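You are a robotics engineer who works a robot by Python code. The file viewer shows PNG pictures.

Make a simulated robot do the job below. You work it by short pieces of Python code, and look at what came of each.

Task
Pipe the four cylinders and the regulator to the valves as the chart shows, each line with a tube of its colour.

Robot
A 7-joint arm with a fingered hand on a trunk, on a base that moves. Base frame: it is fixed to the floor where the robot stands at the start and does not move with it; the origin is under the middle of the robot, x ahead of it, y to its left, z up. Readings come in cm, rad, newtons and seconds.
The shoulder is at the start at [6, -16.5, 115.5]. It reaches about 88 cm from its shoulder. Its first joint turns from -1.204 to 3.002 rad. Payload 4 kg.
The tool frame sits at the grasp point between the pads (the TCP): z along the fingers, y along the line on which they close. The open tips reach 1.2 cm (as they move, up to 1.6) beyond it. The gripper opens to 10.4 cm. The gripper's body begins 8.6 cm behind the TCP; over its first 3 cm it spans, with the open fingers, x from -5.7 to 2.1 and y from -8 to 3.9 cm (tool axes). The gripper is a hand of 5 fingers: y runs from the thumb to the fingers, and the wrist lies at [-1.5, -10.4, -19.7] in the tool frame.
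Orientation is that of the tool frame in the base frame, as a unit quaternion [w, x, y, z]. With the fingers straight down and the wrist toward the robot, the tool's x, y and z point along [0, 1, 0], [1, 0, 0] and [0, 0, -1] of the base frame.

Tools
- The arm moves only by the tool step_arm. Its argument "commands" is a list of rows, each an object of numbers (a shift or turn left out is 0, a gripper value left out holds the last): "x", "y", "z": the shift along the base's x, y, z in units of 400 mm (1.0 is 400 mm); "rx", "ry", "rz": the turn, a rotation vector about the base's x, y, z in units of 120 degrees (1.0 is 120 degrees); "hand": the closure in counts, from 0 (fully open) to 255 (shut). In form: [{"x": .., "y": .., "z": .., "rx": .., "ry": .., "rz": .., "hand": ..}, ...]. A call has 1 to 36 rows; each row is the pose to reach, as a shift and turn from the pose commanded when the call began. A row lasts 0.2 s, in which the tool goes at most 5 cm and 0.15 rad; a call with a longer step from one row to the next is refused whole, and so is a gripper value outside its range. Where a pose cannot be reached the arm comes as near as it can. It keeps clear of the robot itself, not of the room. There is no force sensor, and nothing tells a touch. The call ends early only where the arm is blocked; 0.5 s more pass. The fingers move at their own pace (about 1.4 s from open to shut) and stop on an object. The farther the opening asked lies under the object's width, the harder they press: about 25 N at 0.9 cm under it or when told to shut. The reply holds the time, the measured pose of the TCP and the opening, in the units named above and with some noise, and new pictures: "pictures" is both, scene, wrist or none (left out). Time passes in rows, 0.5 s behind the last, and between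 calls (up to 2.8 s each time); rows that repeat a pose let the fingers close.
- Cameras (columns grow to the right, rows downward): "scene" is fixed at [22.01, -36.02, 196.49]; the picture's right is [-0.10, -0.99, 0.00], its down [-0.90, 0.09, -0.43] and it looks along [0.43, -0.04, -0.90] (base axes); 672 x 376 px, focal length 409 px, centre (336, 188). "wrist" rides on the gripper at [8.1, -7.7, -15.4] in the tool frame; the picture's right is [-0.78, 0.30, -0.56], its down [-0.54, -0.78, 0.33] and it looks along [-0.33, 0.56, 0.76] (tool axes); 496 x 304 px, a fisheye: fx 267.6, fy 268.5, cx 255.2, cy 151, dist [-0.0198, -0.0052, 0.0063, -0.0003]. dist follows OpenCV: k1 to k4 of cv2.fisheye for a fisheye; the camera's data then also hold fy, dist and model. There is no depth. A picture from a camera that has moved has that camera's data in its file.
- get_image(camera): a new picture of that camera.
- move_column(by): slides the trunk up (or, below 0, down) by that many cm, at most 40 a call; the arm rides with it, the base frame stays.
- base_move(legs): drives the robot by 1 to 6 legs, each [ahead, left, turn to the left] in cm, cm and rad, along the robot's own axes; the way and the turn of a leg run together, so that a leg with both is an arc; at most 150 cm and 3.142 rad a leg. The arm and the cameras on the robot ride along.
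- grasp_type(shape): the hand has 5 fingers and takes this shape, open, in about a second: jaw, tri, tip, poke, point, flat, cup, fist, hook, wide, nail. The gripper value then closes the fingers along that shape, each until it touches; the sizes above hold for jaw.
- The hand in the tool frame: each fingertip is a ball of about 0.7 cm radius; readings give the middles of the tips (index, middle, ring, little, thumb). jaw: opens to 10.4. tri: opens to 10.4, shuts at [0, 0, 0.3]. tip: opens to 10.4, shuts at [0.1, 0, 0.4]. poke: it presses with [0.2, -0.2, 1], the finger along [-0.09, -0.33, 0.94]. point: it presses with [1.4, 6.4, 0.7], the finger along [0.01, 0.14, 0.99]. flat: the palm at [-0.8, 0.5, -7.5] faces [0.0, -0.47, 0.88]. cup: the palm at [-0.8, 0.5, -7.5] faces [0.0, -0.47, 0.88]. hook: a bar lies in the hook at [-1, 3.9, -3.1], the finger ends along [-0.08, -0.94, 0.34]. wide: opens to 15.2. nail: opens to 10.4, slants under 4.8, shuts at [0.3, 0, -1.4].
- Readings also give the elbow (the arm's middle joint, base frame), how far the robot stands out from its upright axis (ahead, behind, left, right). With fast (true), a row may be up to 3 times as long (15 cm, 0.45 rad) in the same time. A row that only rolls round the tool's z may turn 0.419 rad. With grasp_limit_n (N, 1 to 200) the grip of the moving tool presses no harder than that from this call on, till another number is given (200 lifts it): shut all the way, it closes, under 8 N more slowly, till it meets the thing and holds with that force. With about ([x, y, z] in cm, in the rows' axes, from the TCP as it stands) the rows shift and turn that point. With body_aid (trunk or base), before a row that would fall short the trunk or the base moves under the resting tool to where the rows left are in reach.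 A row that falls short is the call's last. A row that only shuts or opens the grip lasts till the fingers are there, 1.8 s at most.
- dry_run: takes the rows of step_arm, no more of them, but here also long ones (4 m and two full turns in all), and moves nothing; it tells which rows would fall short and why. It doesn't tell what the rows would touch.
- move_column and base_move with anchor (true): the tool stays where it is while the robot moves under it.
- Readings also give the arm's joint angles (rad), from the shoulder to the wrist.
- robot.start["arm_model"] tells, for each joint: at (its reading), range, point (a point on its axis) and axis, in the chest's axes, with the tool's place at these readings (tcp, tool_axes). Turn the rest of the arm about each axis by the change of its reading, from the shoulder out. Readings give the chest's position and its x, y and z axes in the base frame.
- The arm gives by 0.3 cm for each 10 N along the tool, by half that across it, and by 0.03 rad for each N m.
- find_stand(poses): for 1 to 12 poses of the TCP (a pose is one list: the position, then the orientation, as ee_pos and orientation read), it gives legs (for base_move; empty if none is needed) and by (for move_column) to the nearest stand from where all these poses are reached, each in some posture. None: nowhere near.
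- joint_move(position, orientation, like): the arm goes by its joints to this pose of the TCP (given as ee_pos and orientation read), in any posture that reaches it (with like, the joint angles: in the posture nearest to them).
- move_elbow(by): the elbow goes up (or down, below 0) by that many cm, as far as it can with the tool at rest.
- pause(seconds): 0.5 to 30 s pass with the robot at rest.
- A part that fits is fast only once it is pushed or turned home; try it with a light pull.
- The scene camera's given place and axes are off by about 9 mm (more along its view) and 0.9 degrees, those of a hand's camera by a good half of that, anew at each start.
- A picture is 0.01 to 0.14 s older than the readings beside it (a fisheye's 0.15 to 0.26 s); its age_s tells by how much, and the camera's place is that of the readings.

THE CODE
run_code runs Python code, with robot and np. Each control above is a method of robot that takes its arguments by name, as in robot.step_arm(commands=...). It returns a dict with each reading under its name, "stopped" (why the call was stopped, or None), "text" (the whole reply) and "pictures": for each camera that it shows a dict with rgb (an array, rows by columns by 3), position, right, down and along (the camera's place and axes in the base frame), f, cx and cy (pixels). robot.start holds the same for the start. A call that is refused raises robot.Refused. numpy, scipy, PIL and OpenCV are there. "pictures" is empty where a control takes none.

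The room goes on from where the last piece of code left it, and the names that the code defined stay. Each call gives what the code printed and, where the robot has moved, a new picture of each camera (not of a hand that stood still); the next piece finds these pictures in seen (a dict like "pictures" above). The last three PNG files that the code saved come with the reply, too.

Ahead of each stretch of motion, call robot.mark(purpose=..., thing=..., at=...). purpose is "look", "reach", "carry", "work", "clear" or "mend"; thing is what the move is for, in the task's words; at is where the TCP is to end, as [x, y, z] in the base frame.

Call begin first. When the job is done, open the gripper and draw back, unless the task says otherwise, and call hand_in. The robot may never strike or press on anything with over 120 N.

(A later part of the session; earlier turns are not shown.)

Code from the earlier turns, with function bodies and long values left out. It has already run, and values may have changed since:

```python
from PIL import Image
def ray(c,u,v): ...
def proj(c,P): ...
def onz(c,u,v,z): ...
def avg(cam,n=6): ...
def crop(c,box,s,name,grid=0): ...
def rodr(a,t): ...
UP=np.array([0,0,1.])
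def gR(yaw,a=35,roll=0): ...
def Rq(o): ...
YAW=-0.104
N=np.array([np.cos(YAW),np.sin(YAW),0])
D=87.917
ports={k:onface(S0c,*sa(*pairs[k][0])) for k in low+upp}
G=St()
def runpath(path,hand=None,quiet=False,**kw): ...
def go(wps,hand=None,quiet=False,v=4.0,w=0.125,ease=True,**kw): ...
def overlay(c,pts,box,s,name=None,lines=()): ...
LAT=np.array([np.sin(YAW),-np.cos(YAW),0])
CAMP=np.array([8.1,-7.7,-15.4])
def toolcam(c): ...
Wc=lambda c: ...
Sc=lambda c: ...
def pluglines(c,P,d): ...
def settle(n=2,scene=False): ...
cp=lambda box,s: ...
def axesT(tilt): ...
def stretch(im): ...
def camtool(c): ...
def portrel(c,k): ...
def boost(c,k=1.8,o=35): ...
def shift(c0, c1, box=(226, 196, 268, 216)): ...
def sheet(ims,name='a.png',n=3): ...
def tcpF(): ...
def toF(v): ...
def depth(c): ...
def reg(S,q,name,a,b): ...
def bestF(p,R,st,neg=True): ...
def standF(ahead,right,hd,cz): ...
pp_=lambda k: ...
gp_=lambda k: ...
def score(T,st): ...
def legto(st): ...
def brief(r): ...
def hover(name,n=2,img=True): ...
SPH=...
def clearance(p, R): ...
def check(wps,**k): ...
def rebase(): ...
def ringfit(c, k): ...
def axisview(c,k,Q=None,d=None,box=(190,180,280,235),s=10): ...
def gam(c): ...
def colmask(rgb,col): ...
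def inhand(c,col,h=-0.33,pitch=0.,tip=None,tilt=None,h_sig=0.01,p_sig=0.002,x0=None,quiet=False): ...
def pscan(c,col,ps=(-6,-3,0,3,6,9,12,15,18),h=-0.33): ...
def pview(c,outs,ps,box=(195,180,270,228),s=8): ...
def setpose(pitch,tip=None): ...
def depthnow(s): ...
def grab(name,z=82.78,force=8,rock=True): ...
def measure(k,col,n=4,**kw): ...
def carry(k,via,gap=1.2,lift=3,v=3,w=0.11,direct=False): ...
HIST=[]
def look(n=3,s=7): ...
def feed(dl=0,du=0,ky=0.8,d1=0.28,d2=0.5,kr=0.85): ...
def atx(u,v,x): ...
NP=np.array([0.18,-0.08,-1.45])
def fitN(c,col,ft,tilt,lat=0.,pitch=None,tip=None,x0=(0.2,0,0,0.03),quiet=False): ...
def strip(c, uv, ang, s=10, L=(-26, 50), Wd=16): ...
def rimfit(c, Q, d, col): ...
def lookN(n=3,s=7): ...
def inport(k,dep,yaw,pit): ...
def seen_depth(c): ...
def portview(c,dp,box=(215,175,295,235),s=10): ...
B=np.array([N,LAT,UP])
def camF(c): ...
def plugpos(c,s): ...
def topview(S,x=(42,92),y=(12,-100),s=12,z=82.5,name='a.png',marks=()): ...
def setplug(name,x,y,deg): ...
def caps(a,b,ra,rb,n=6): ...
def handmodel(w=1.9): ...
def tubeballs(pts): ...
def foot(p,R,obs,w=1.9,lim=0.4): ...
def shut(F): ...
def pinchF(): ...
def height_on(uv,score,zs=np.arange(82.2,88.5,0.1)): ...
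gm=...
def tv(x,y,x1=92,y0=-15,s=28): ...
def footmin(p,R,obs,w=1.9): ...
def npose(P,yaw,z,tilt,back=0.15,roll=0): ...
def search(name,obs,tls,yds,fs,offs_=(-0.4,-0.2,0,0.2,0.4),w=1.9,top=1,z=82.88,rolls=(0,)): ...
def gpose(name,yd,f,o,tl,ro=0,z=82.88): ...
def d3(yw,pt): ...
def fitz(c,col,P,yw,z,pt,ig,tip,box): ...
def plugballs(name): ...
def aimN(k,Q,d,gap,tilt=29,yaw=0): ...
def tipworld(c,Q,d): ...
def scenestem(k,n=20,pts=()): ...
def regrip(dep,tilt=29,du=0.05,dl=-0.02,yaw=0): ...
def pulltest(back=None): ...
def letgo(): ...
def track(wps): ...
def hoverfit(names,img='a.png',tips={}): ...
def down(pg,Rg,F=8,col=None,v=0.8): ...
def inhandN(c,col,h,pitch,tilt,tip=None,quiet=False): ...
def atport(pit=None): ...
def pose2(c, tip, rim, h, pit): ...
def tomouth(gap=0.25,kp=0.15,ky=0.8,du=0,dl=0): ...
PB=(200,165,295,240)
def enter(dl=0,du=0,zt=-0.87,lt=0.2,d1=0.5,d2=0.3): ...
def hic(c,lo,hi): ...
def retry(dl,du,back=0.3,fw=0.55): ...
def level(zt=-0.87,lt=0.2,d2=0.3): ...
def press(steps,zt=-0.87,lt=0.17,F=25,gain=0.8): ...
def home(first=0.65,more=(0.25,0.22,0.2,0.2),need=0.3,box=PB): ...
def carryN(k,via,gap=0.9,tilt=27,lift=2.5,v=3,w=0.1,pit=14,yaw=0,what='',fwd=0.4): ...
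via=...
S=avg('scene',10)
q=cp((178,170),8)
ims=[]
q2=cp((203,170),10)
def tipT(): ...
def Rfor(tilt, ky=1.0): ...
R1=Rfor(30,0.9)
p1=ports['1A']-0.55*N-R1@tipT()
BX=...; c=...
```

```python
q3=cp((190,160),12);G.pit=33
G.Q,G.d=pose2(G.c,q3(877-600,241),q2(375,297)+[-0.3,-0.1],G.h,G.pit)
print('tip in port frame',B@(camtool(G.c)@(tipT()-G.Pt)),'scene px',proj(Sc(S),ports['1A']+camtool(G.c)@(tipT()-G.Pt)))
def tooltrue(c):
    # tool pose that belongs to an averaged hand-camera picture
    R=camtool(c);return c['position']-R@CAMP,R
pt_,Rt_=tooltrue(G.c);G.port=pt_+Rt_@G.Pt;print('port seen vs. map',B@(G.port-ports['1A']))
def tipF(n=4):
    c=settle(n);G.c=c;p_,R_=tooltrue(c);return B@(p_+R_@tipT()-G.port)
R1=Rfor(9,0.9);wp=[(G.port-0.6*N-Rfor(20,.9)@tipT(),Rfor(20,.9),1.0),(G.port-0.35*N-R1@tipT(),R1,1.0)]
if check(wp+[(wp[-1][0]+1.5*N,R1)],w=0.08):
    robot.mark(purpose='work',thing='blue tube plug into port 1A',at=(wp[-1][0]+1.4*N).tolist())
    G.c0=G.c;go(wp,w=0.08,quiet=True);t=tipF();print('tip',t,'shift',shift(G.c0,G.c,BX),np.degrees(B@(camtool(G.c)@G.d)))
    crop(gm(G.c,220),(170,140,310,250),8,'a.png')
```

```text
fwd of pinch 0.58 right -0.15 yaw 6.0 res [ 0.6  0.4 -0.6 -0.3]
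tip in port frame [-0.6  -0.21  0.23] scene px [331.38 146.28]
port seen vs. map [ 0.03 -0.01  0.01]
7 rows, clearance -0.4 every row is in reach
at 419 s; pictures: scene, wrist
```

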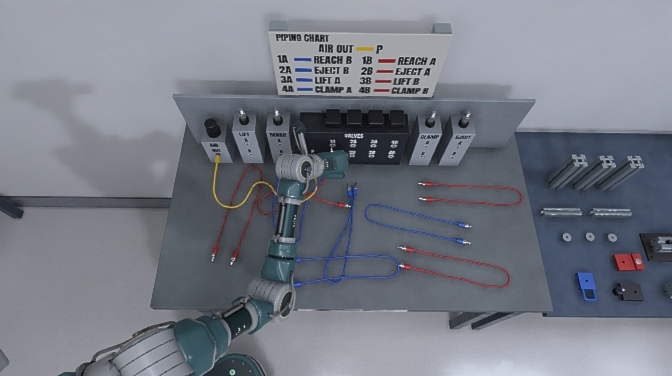

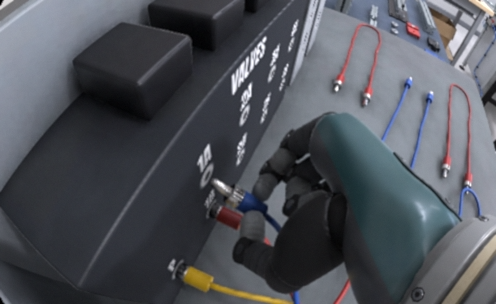

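```python
cc=Wc(G.c);F0=lambda p:np.array([p@N-D,(p-ports['1A'])@LAT,p[2]])
def onface_(c,uv,dep=0):
    r=ray(c,*uv);return c['position']+r*(D+dep-c['position']@N)/(r@N)
print('block top edge',F0(onface_(cc,(150,167))),F0(onface_(cc,(215,87))),F0(onface_(cc,(100,250))))
b=onz(cc,151,119,100.6);print('solenoid base FL',F0(b),'base BL',F0(onz(cc,79,92,100.6)),'base FR',F0(onz(cc,192,72,100.6)))
zs=np.arange(100.6,108,0.05);uv=proj(cc,np.array([np.r_[b[:2],z] for z in zs]));print('top',zs[np.linalg.norm(uv-[149,83],axis=1).argmin()])
print('block back edge',F0(onz(cc,40,130,100.6)),F0(onz(cc,5,200,100.6)))
sc_=Sc(S)
for nm,u0,u1 in(('LIFT',(244,119.5),(242.3,111)),('REACH',(278,119.5),(277.3,111)),('CLAMP',(431,121),(433.5,112.5)),('EJECT',(464.5,121),(468,112.5))):
    b=onz(sc_,*u0,101.5);zs=np.arange(100.6,112,0.05);uv=proj(sc_,np.array([np.r_[b[:2],z] for z in zs]));print(nm,F0(b),zs[np.linalg.norm(uv-u1,axis=1).argmin()])
print('panel top',F0(onface_(sc_,(330,96),6.5)),'chart bottom',F0(onface_(sc_,(330,96),6.0)))
crop(boost(S,1.5,20),(190,85,490,150),5,'a.png');crop(gm(G.c,200),(0,0,330,304),4,'b.png')
```

```text
block top edge [  0.    -3.87 100.46] [  0.     1.41 100.24] [  0.    -7.62 100.15]
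solenoid base FL [  1.34  -1.95 100.6 ] base BL [  6.36  -2.25 100.6 ] base FR [  1.41   1.53 100.6 ]
top 102.59999999999988
block back edge [  6.61  -5.15 100.6 ] [  5.49  -8.91 100.6 ]
LIFT [  3.03 -24.6  101.5 ] 105.29999999999973
REACH [  3.18 -15.16 101.5 ] 105.34999999999972
CLAMP [  3.37  27.59 101.5 ] 105.34999999999972
EJECT [  3.53  37.01 101.5 ] 105.34999999999972
panel top [  6.5   -0.72 107.94] chart bottom [  6.    -0.71 108.58]
at 419 s; pictures: a.png, b.png
```

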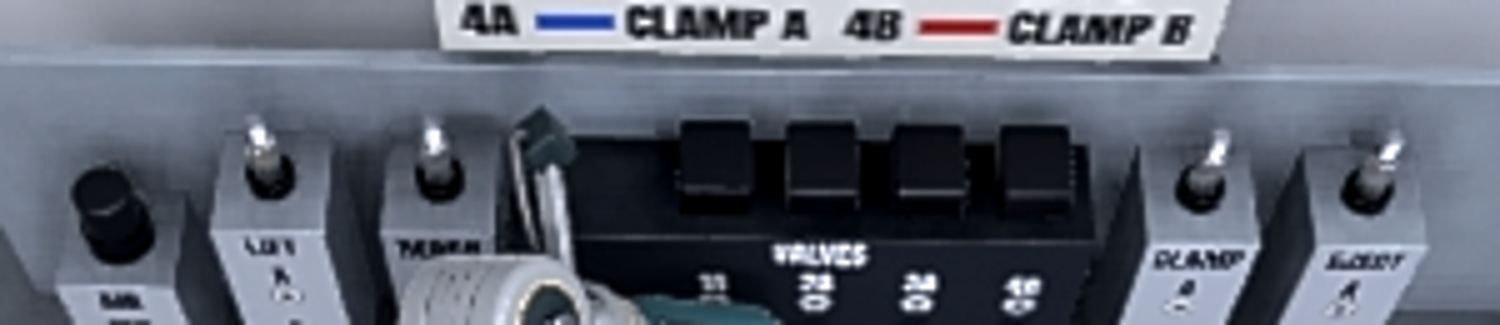

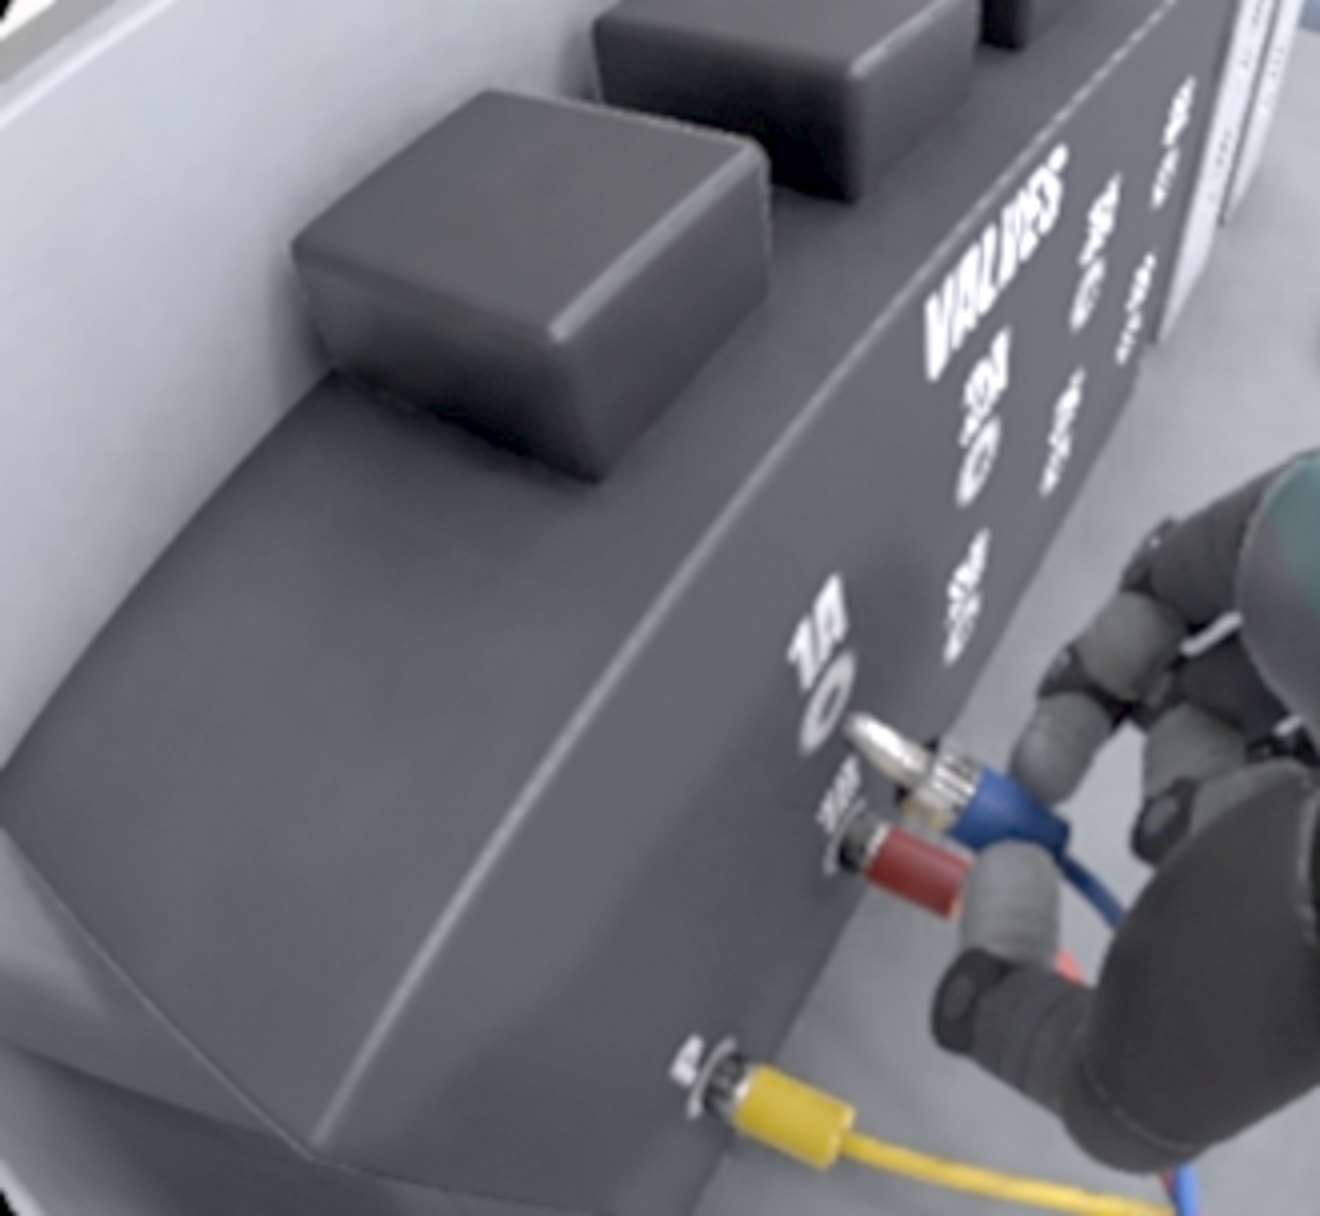

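```python
def clearance(p,R):
    out=99;l0=ports['1A']@LAT
    for c_,r_ in SPH:
        w=p+R@np.array(c_);a=w@N-D;l=w@LAT-l0;z=w[2]
        for front,top,l1,l2 in((0,100.7,-40,42),(1.3,103.1,-2.3,20.3),(6.2,140,-60,70)):
            v=np.array([front-a,z-top,max(l1-l,l-l2)]);out=min(out,(np.linalg.norm(np.maximum(v,0)) if v.max()>0 else v.max())-r_)
        for lc,rr,top in((-24.8,.7,105.6),(-15.3,.7,105.6),(27.5,.7,105.6),(36.9,.7,105.6),(-24.8,1.3,101.8),(-15.3,1.3,101.8),(27.5,1.3,101.8),(36.9,1.3,101.8),(-34.8,2.2,104)):
            out=min(out,np.hypot(max(np.hypot(a-3.2,l-lc)-rr,0),max(z-top,0))-r_)
    return out
if check(wp+[(wp[-1][0]+1.5*N,R1)],w=0.08):
    robot.mark(purpose='work',thing='blue tube plug into port 1A',at=(wp[-1][0]+1.4*N).tolist())
    G.c0=G.c;go(wp,w=0.08,quiet=True);t=tipF();print('tip',t,'shift',shift(G.c0,G.c,BX),np.degrees(B@(camtool(G.c)@G.d)))
    crop(gm(G.c,220),(170,140,310,250),8,'a.png')
```

```text
7 rows, clearance 0.8 every row is in reach
tip [-0.18 -0.07  0.18] shift [-0.45  0.16 -1.19] [56.57  0.5   9.06]
at 422 s; pictures: scene, wrist, a.png
```

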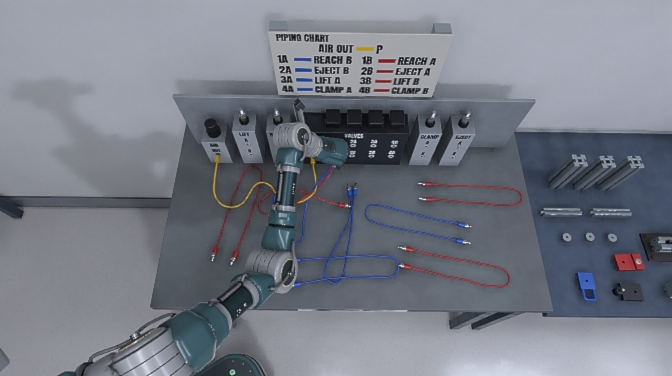

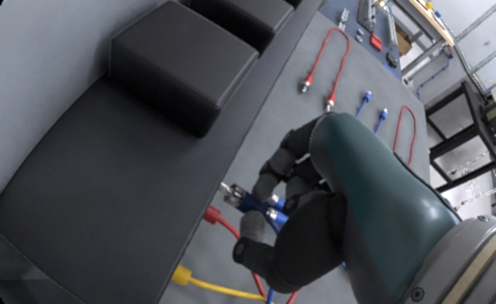

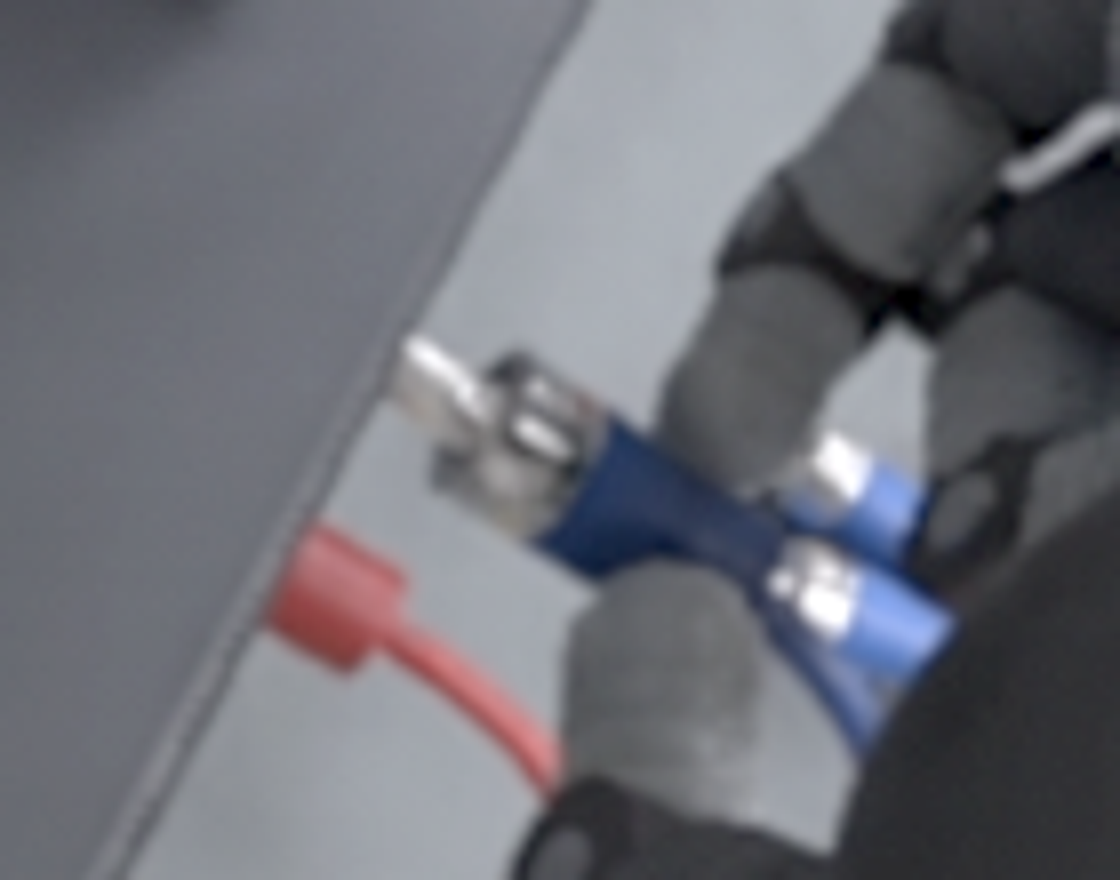

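```python
def tipstep(d,tl=0,tu=0,gain=0.7,s=8):
    p_,R_=tooltrue(G.c);t=B@(p_+R_@tipT()-G.port)
    go([(G.p+d*N+gain*((tl-t[1])*LAT+(tu-t[2])*UP),G.R)],v=0.25,quiet=True,ease=False)
    t=tipF();G.s=shift(G.c0,G.c,BX);G.e=B@(np.array(G.r['ee_pos'])-G.p);HIST.append((G.r['t'],G.c,G.r));print('tip (if fixed in hand)',t,'shift',G.s,'err',G.e,'gap',G.r['finger_gap'])
    return np.array(crop(gm(G.c,220),PB,s,None))
BX=(236,190,262,208);G.c0=G.c;ims=[np.array(crop(gm(G.c,220),PB,8,None)),tipstep(0.6)];sheet(ims,n=2)
```

```text
tip (if fixed in hand) [ 0.3   0.14 -0.02] shift [ 0.12 -0.18  2.78] err [-0.13 -0.09  0.  ] gap 0.58
at 423 s; pictures: scene, wrist, a.png
```

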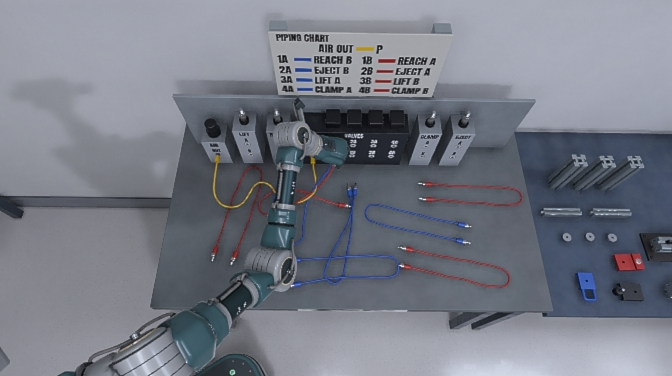

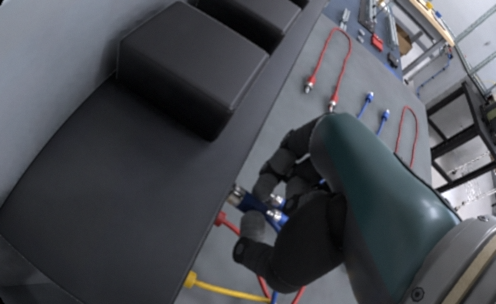

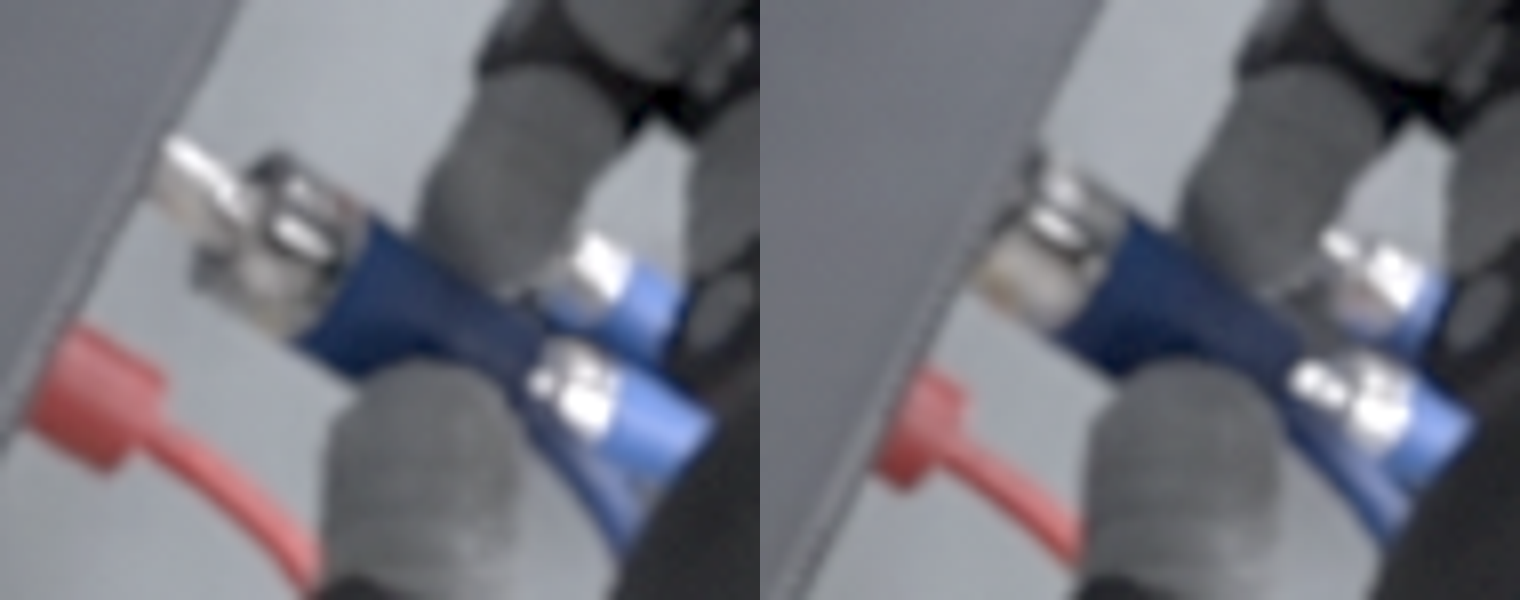

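```python
ims=[tipstep(0.35,tl=0.05,tu=0.45,gain=0.9)]
if abs(G.s[0])<2.5:
    shut(25);ims.append(tipstep(0.45,tl=0.05,tu=0.5,gain=0.7))
sheet(ims,n=2)
```

```text
tip (if fixed in hand) [ 0.51 -0.06  0.28] shift [1.03 0.48 1.59] err [-0.09 -0.02 -0.1 ] gap 0.58
tip (if fixed in hand) [0.9  0.12 0.41] shift [ 0.5  -0.13 -1.59] err [-0.1  -0.09 -0.14] gap 0.46
at 427 s; pictures: scene, wrist, a.png
```

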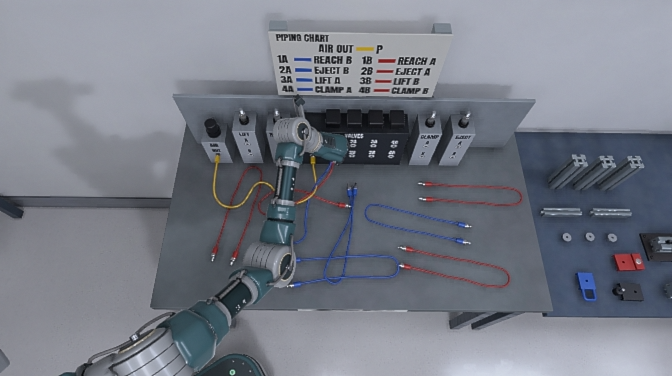

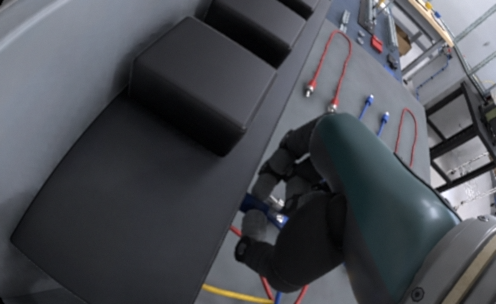

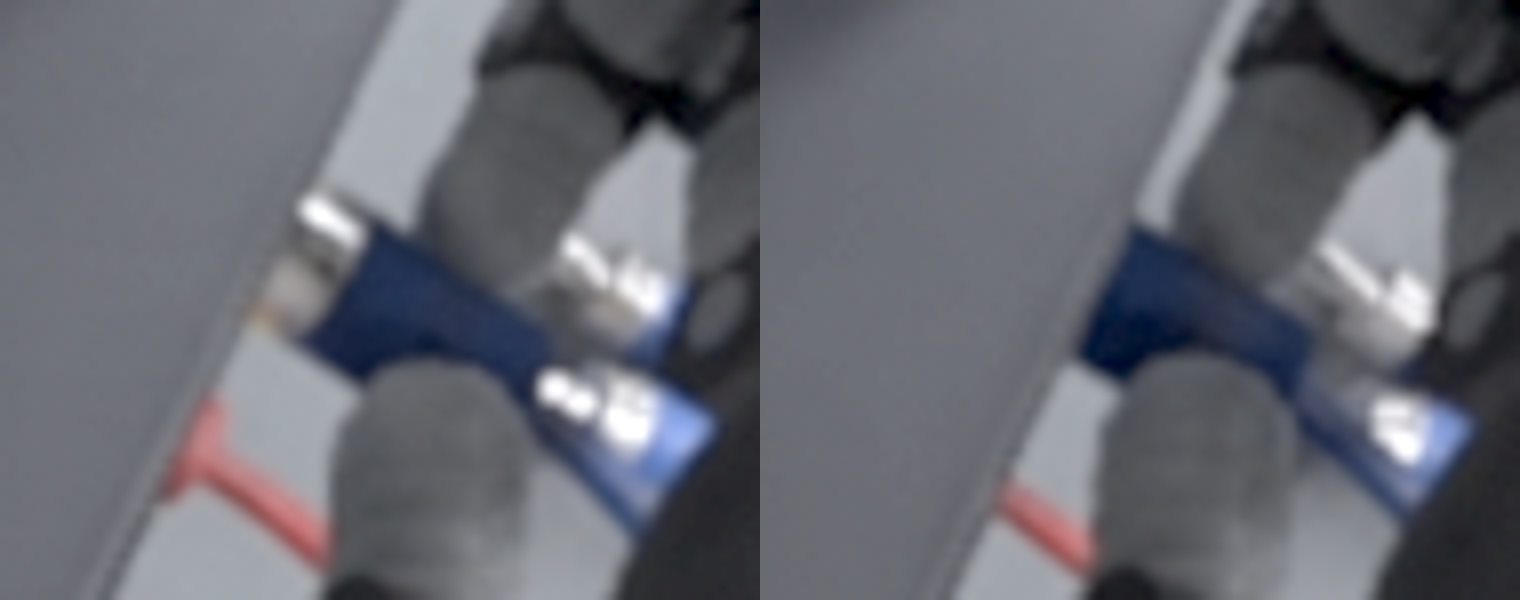

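```python
print([round(clearance(G.p+s*N,G.R),2) for s in(0,0.4,0.8)])
for c_,r_ in SPH:
    w=G.p+0.7*N+G.R@np.array(c_);print(c_,round(D-w@N-r_,1),round(w[2],1))
BX=(250,196,270,212);G.c0=G.c;ims=[]
if clearance(G.p+0.75*N,G.R)>0.2:
    for st in(0.4,0.35):
        ims.append(tipstep(st,tl=0.05,tu=0.47,gain=0.6))
        if abs(G.s[0])>4 or G.e[0]<-0.65:break
    sheet(ims,n=2)
```

```text
[np.float64(0.93), np.float64(0.53), np.float64(0.13)]
[-1.5, -10.4, -19.7] 2.0 112.0
[-1.5, -7.1, -15.3] 1.8 107.7
[8.1, -7.7, -15.4] -5.7 109.3
[4.5, -8, -15.4] -1.3 108.7
[-1.5, -1, -10] 0.7 102.5
[-1.5, 2, -7] 0.4 99.5
[-4, 2, -4.5] 4.6 96.6
[0.5, -3, -7] 0.2 99.8
[0.2, 0, -1.2] 0.6 94.0
at 427 s; pictures: none, as the robot has not moved
```

```python
def lean(dg,adv=0,dl=0,du=0):
    pin=G.p+G.R@np.array([0.3,-0.2,-1.0]);R1=rodr(LAT,np.radians(dg))@G.R
    return pin+adv*N+dl*LAT+du*UP-R1@np.array([0.3,-0.2,-1.0]),R1
p1,R1=lean(2,0.42,-0.04,0.04);print(np.degrees(np.arcsin(R1[2,0])),clearance(p1,R1))
go([(p1,R1)],v=0.25,w=0.03,quiet=True,ease=False)
def sleeveF():
    c=settle(4);G.c=c;p_,R_=tooltrue(c);G.s=shift(G.c0,c,BX);G.e=B@(np.array(G.r['ee_pos'])-G.p);HIST.append((G.r['t'],c,G.r));v=B@(p_+R_@G.Q-G.port);print('sleeve (if fixed)',v,'shift',G.s,'err',G.e,'gap',G.r['finger_gap']);return np.array(crop(gm(c,220),PB,8,None))
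ims=[np.array(crop(gm(G.c0,220),PB,8,None)),sleeveF()];sheet(ims,n=2)
```

```text
10.993540414166828 0.7171572693967958
sleeve (if fixed) [-2.09  0.06  0.06] shift [ 0.35 -1.09 -5.11] err [-0.3   0.3  -0.12] gap 0.41
at 428 s; pictures: scene, wrist, a.png
```

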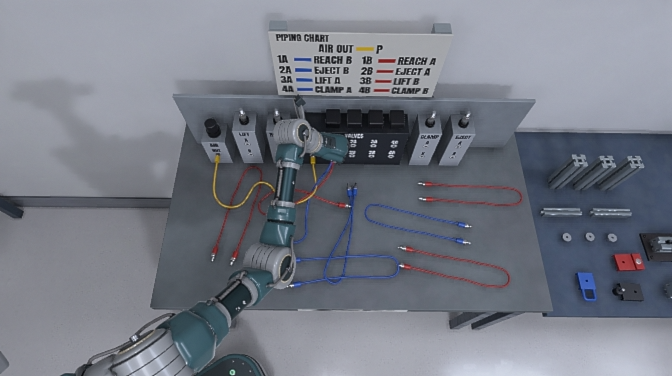

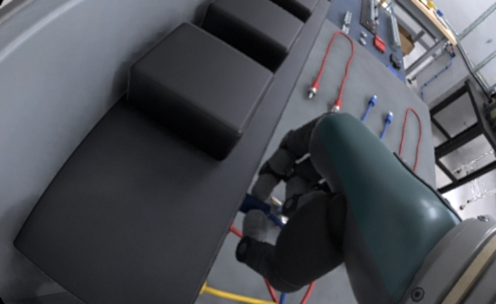

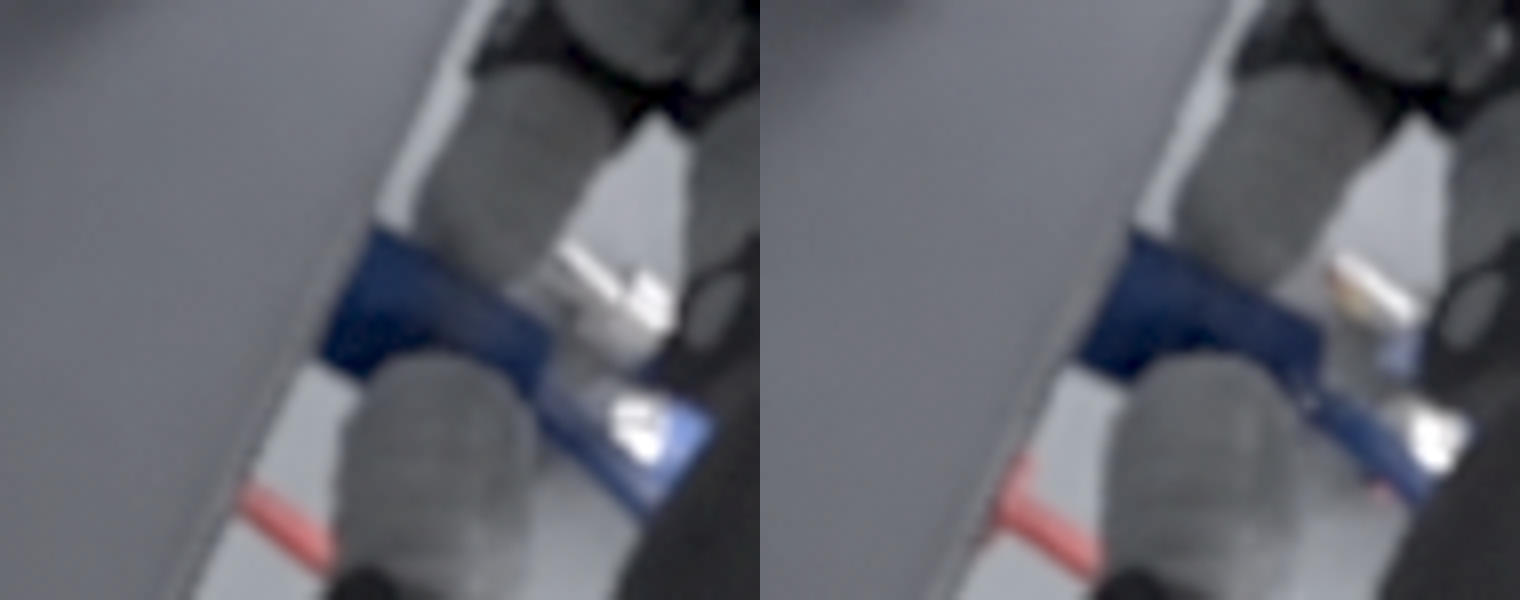

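```python
import inspect
BX=(234,194,268,212)
regrip(1.0)
c=settle(4);G.c=c
print(tcpF(),G.r['finger_gap'])
Image.fromarray(np.array(crop(gm(c,220),(190,160,310,250),8,None))).save('a.png')
```

```text
[-1.84  0.   -1.23] 2.27
at 433 s; pictures: scene, wrist, a.png
```

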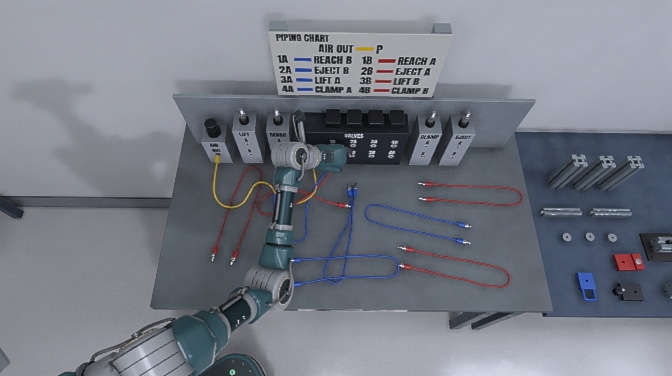

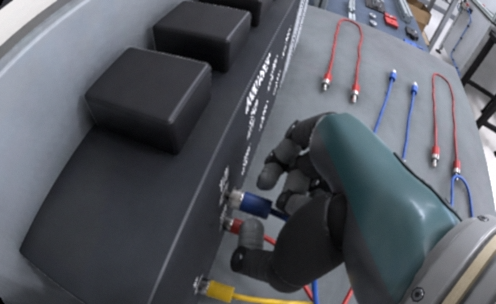

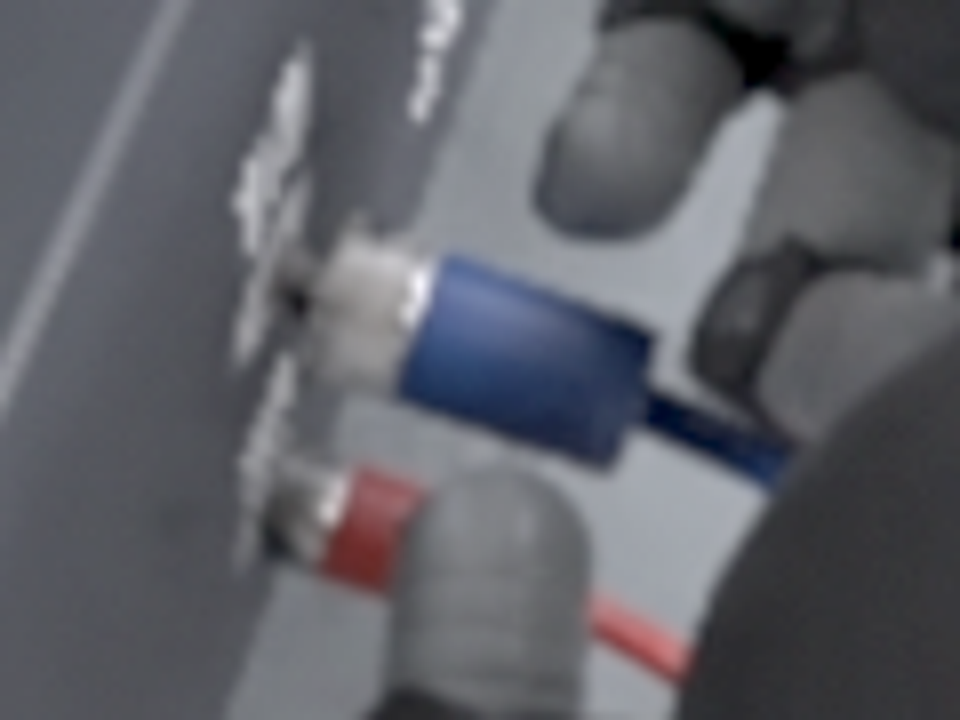

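```python
ims=home()
sheet(ims,n=3)
```

```text
gap 0.75 err [-0.04 -0.07  0.21] shift [5.83 2.57 8.17] tcpF [-1.3   0.06 -1.09] depth 1.34
advance -0.07
at 437 s; pictures: scene, wrist, a.png
```

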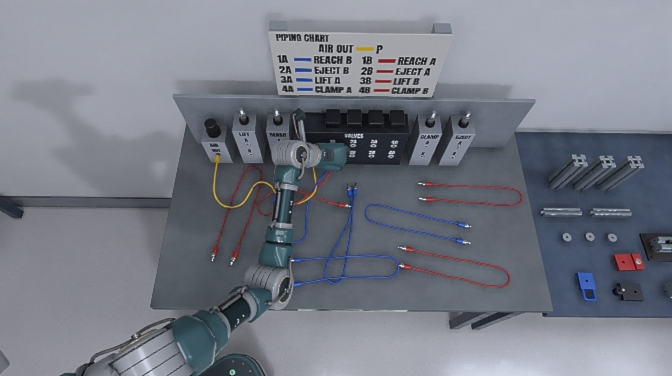

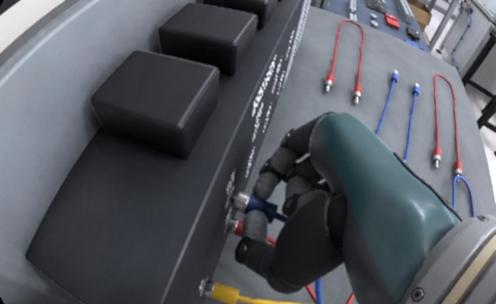

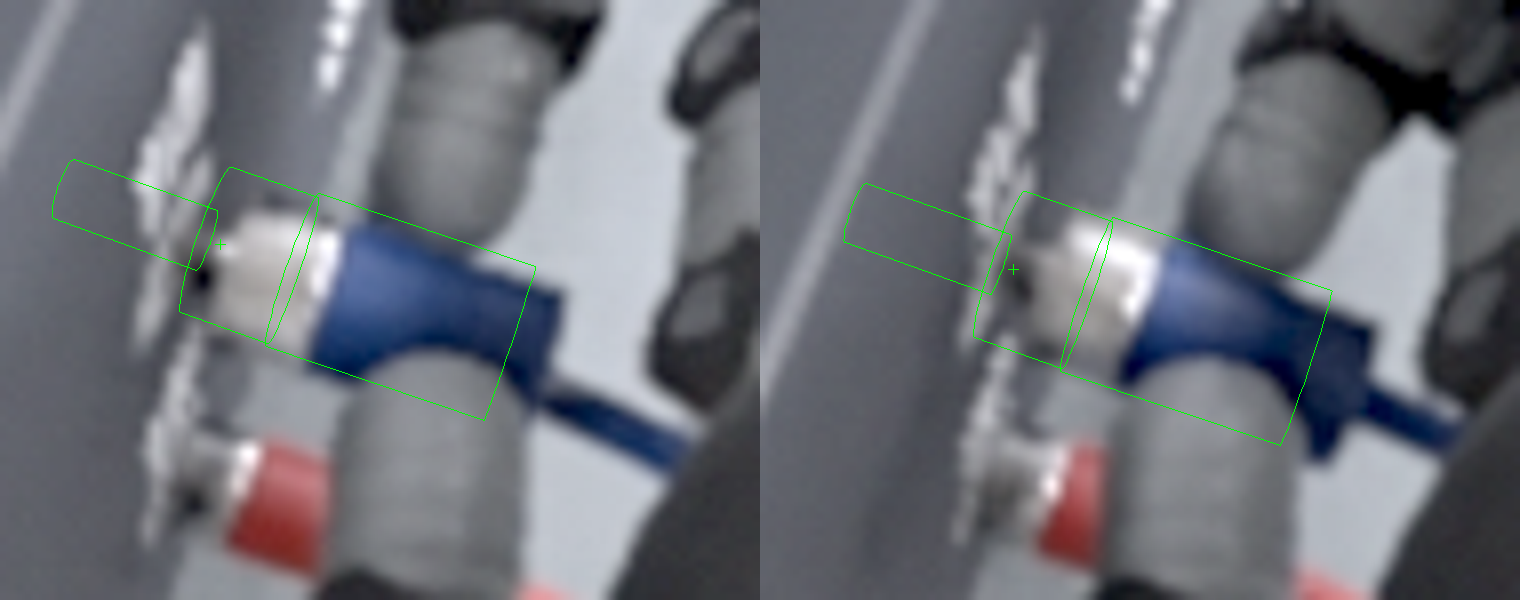

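```python
c=settle(8);print(G.r['finger_gap'],tcpF(),B@(np.array(G.r['ee_pos'])-G.p),G.r['fingertips'])
cc=Wc(c)
ls=pluglines(cc,*inport('1A',1.44,0,0))+pluglines(cc,*inport('1B',1.44,0,0))
a=np.array(overlay(gm(c,220),[proj(cc,ports['1A']),proj(cc,ports['1B'])],(205,165,295,245),9,None,ls))
b=np.array(crop(gm(c,220),(205,165,295,245),9,None))
sheet([a,b],n=2)
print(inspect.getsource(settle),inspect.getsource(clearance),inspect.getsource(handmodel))
print(clearance(G.p,G.R))
```

```text
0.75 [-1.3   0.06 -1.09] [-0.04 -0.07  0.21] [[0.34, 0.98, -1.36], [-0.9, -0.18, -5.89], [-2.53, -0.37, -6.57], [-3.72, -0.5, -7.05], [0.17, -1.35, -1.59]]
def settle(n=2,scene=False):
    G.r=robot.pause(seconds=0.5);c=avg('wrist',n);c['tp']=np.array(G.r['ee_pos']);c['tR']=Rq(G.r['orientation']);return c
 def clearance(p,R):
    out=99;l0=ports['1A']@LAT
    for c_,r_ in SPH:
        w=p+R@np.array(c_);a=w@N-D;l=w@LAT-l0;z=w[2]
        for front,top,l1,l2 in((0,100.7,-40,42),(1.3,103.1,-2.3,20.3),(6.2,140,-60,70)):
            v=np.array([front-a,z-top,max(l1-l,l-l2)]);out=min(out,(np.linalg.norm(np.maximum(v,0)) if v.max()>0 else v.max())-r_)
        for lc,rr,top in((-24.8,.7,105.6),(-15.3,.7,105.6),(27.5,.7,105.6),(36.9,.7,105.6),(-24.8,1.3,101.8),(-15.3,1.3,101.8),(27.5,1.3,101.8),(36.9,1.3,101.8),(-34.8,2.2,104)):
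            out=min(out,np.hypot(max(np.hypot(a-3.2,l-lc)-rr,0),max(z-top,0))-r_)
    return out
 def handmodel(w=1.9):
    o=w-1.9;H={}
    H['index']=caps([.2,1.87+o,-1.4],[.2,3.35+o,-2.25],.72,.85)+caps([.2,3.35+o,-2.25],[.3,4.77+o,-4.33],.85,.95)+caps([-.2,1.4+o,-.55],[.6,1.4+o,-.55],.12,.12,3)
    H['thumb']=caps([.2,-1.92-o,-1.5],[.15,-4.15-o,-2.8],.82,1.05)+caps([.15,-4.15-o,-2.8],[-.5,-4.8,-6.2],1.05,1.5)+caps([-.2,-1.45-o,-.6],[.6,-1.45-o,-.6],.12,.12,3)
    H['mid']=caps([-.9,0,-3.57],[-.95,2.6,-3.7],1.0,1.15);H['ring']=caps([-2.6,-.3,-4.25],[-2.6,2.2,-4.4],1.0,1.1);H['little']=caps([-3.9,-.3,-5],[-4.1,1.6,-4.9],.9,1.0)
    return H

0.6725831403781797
at 437 s; pictures: scene, wrist, a.png
```

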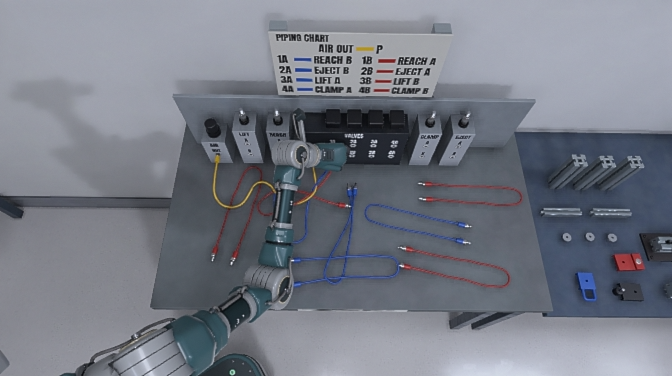

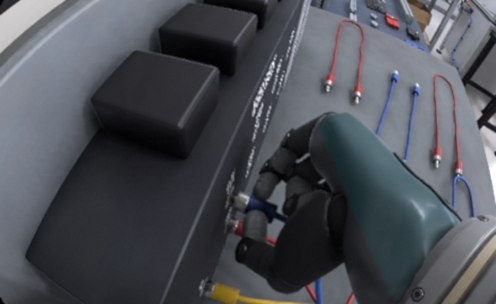

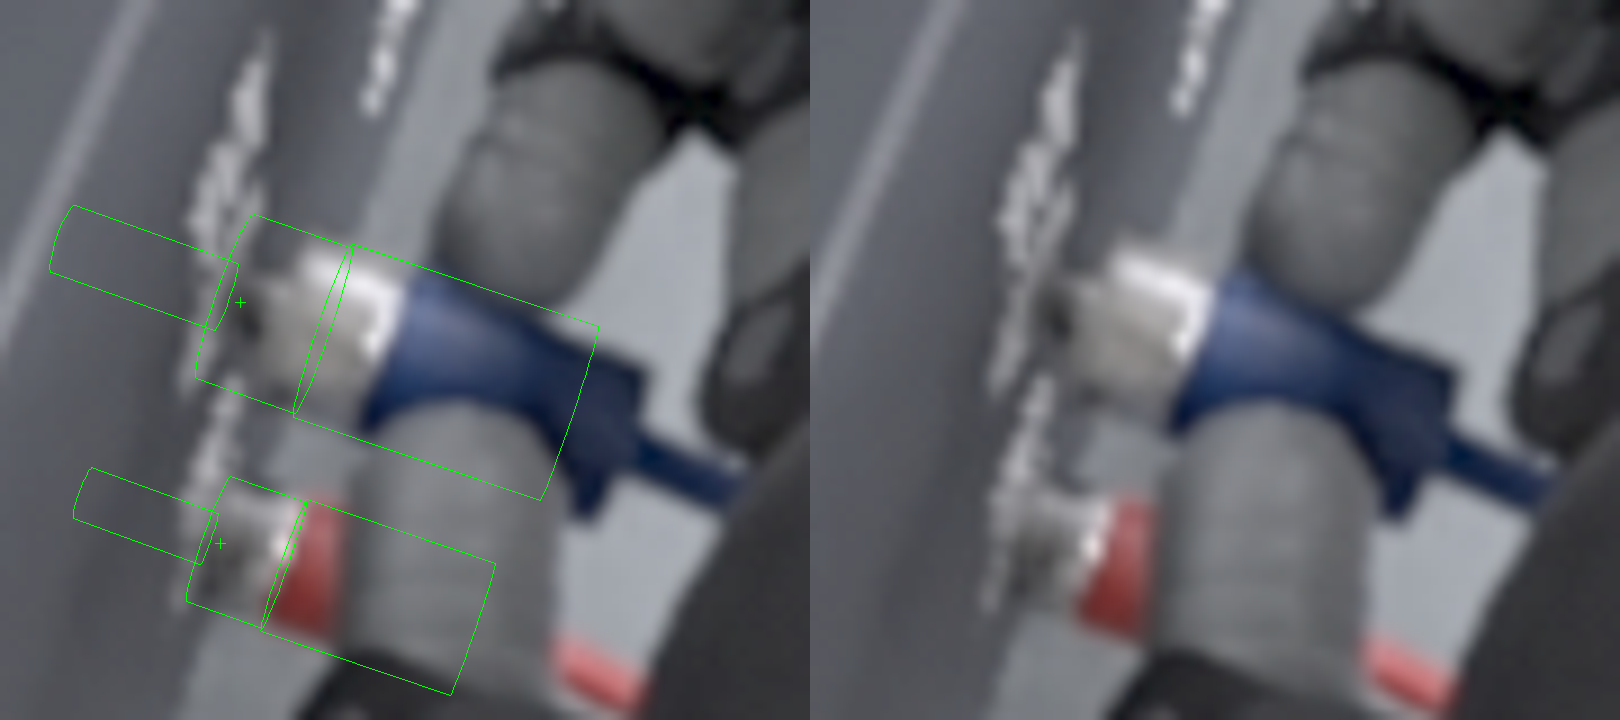

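```python
def tipsF():
    R=Rq(G.r['orientation']);return B@(np.array(G.r['ee_pos'])+R@np.array([0.25,-0.15,-1.4])-ports[G.k])
pr=toF([-2.45,0.0,-0.15])-G.R@np.array([0.25,-0.15,-1.4])
robot.mark(purpose='mend',thing='tube plug in port 1A, anew by its sleeve',at=pr.tolist())
runpath([(G.p,G.R)],hand=[205],quiet=True)
go([(pr,G.R)],v=0.5,quiet=True)
c=settle(4);G.c=c;print(tipsF(),G.r['finger_gap'])
a=np.array(crop(gm(c,220),(205,165,295,245),9,None))
shut(25);c=settle(4);G.c=c;print(tipsF(),G.r['finger_gap'],G.r['fingertips'][0],G.r['fingertips'][4])
sheet([a,np.array(crop(gm(c,220),(205,165,295,245),9,None))],n=2)
```

```text
[-2.49 -0.05 -0.05] 2.11
[-2.5  -0.03 -0.  ] 0.72 [0.3, 1.01, -1.34] [0.28, -1.34, -1.49]
at 442 s; pictures: scene, wrist, a.png
```

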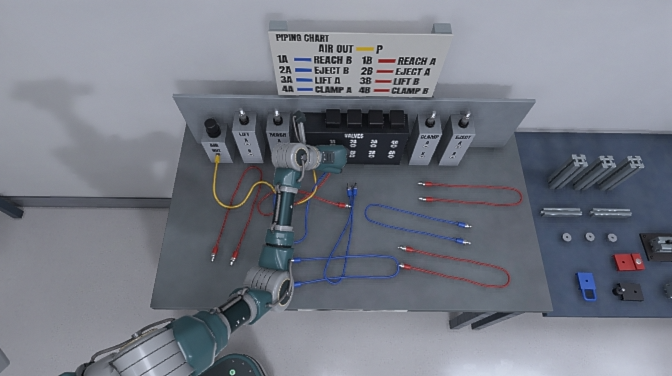

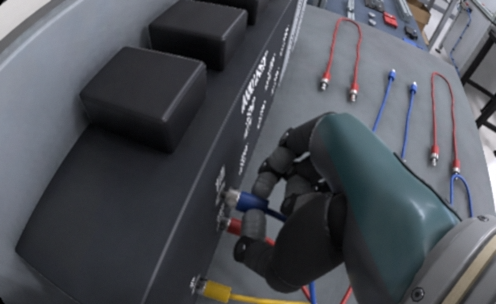

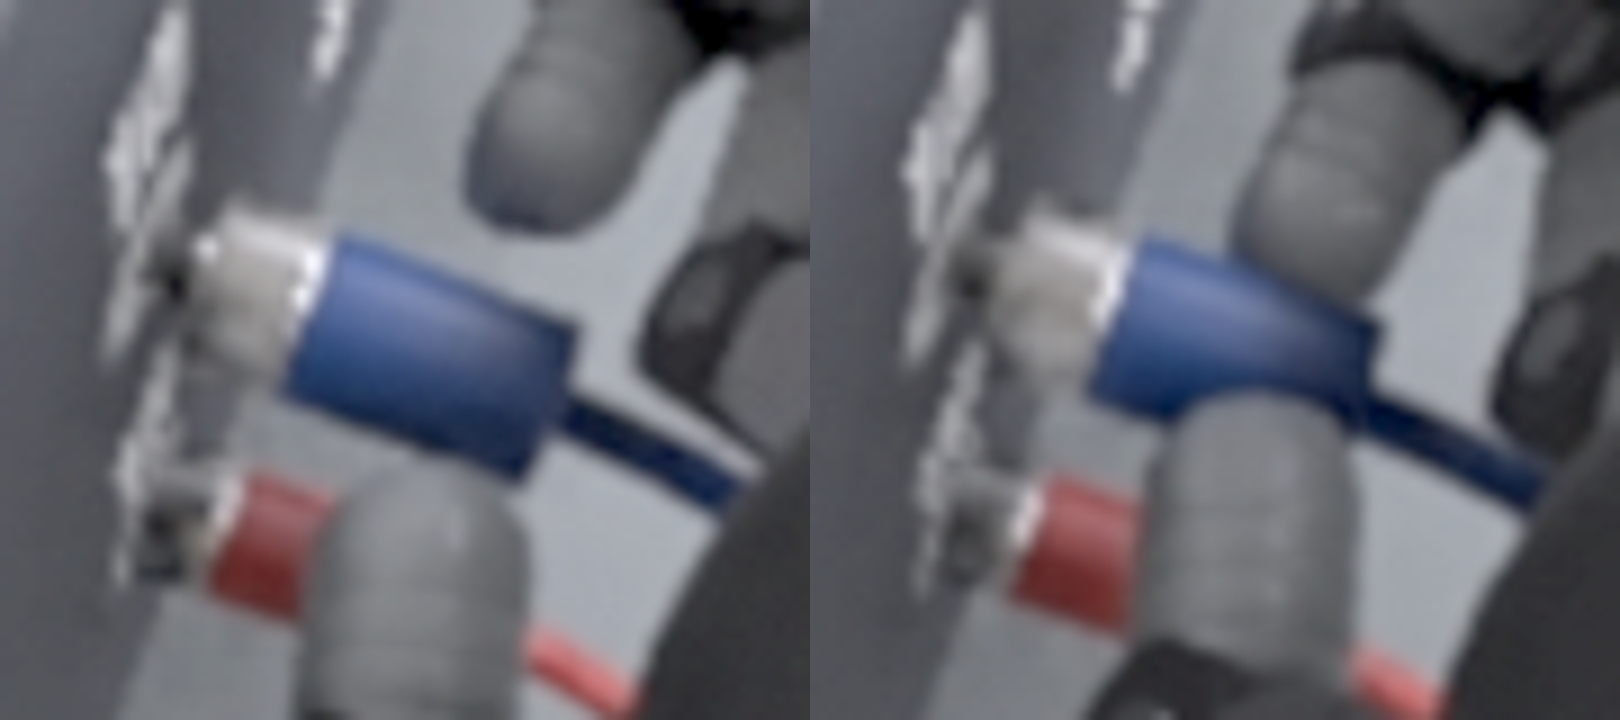

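```python
def push(steps,box=PB,stop=-0.75,zt=None):
    ims=[];last=0
    for st in steps:
        dz=0 if zt is None else 0.7*(zt-tipsF()[2])
        go([(G.p+st*N+dz*UP,G.R)],v=0.25,quiet=True,ease=False);lookN(4);ims.append(portview(G.c,1.44,box,8)[0]);a=plugpos(G.c,G.s)-G.a0
        print('   advance',round(a,2),'tips',tipsF(),G.r['fingertips'][0],G.r['fingertips'][4])
        if G.e[0]<stop or abs(G.s[0])>4 or abs(G.s[2])>6:break
    return ims
robot.mark(purpose='work',thing='press tube plug home in port 1A',at=(G.p+0.9*N).tolist())
G.c0=G.c;G.a0=plugpos(G.c0,np.zeros(3))
ims=[portview(G.c,1.44,PB,8)[0]]+push([0.4,0.25])
sheet(ims,n=2)
```

```text
gap 0.77 err [-0.3  -0.07  0.15] shift [1.96 0.26 0.23] tcpF [-1.89  0.08 -1.35] depth 1.03
   advance -0.02 tips [-2.35 -0.07 -0.  ] [0.25, 1.05, -1.43] [0.23, -1.3, -1.59]
gap 0.77 err [-0.42 -0.04  0.23] shift [ 3.35  0.36 -0.8 ] tcpF [-1.76  0.11 -1.27] depth 1.06
   advance 0.04 tips [-2.21 -0.05  0.08] [0.25, 1.05, -1.43] [0.08, -1.33, -1.58]
at 445 s; pictures: scene, wrist, a.png
```

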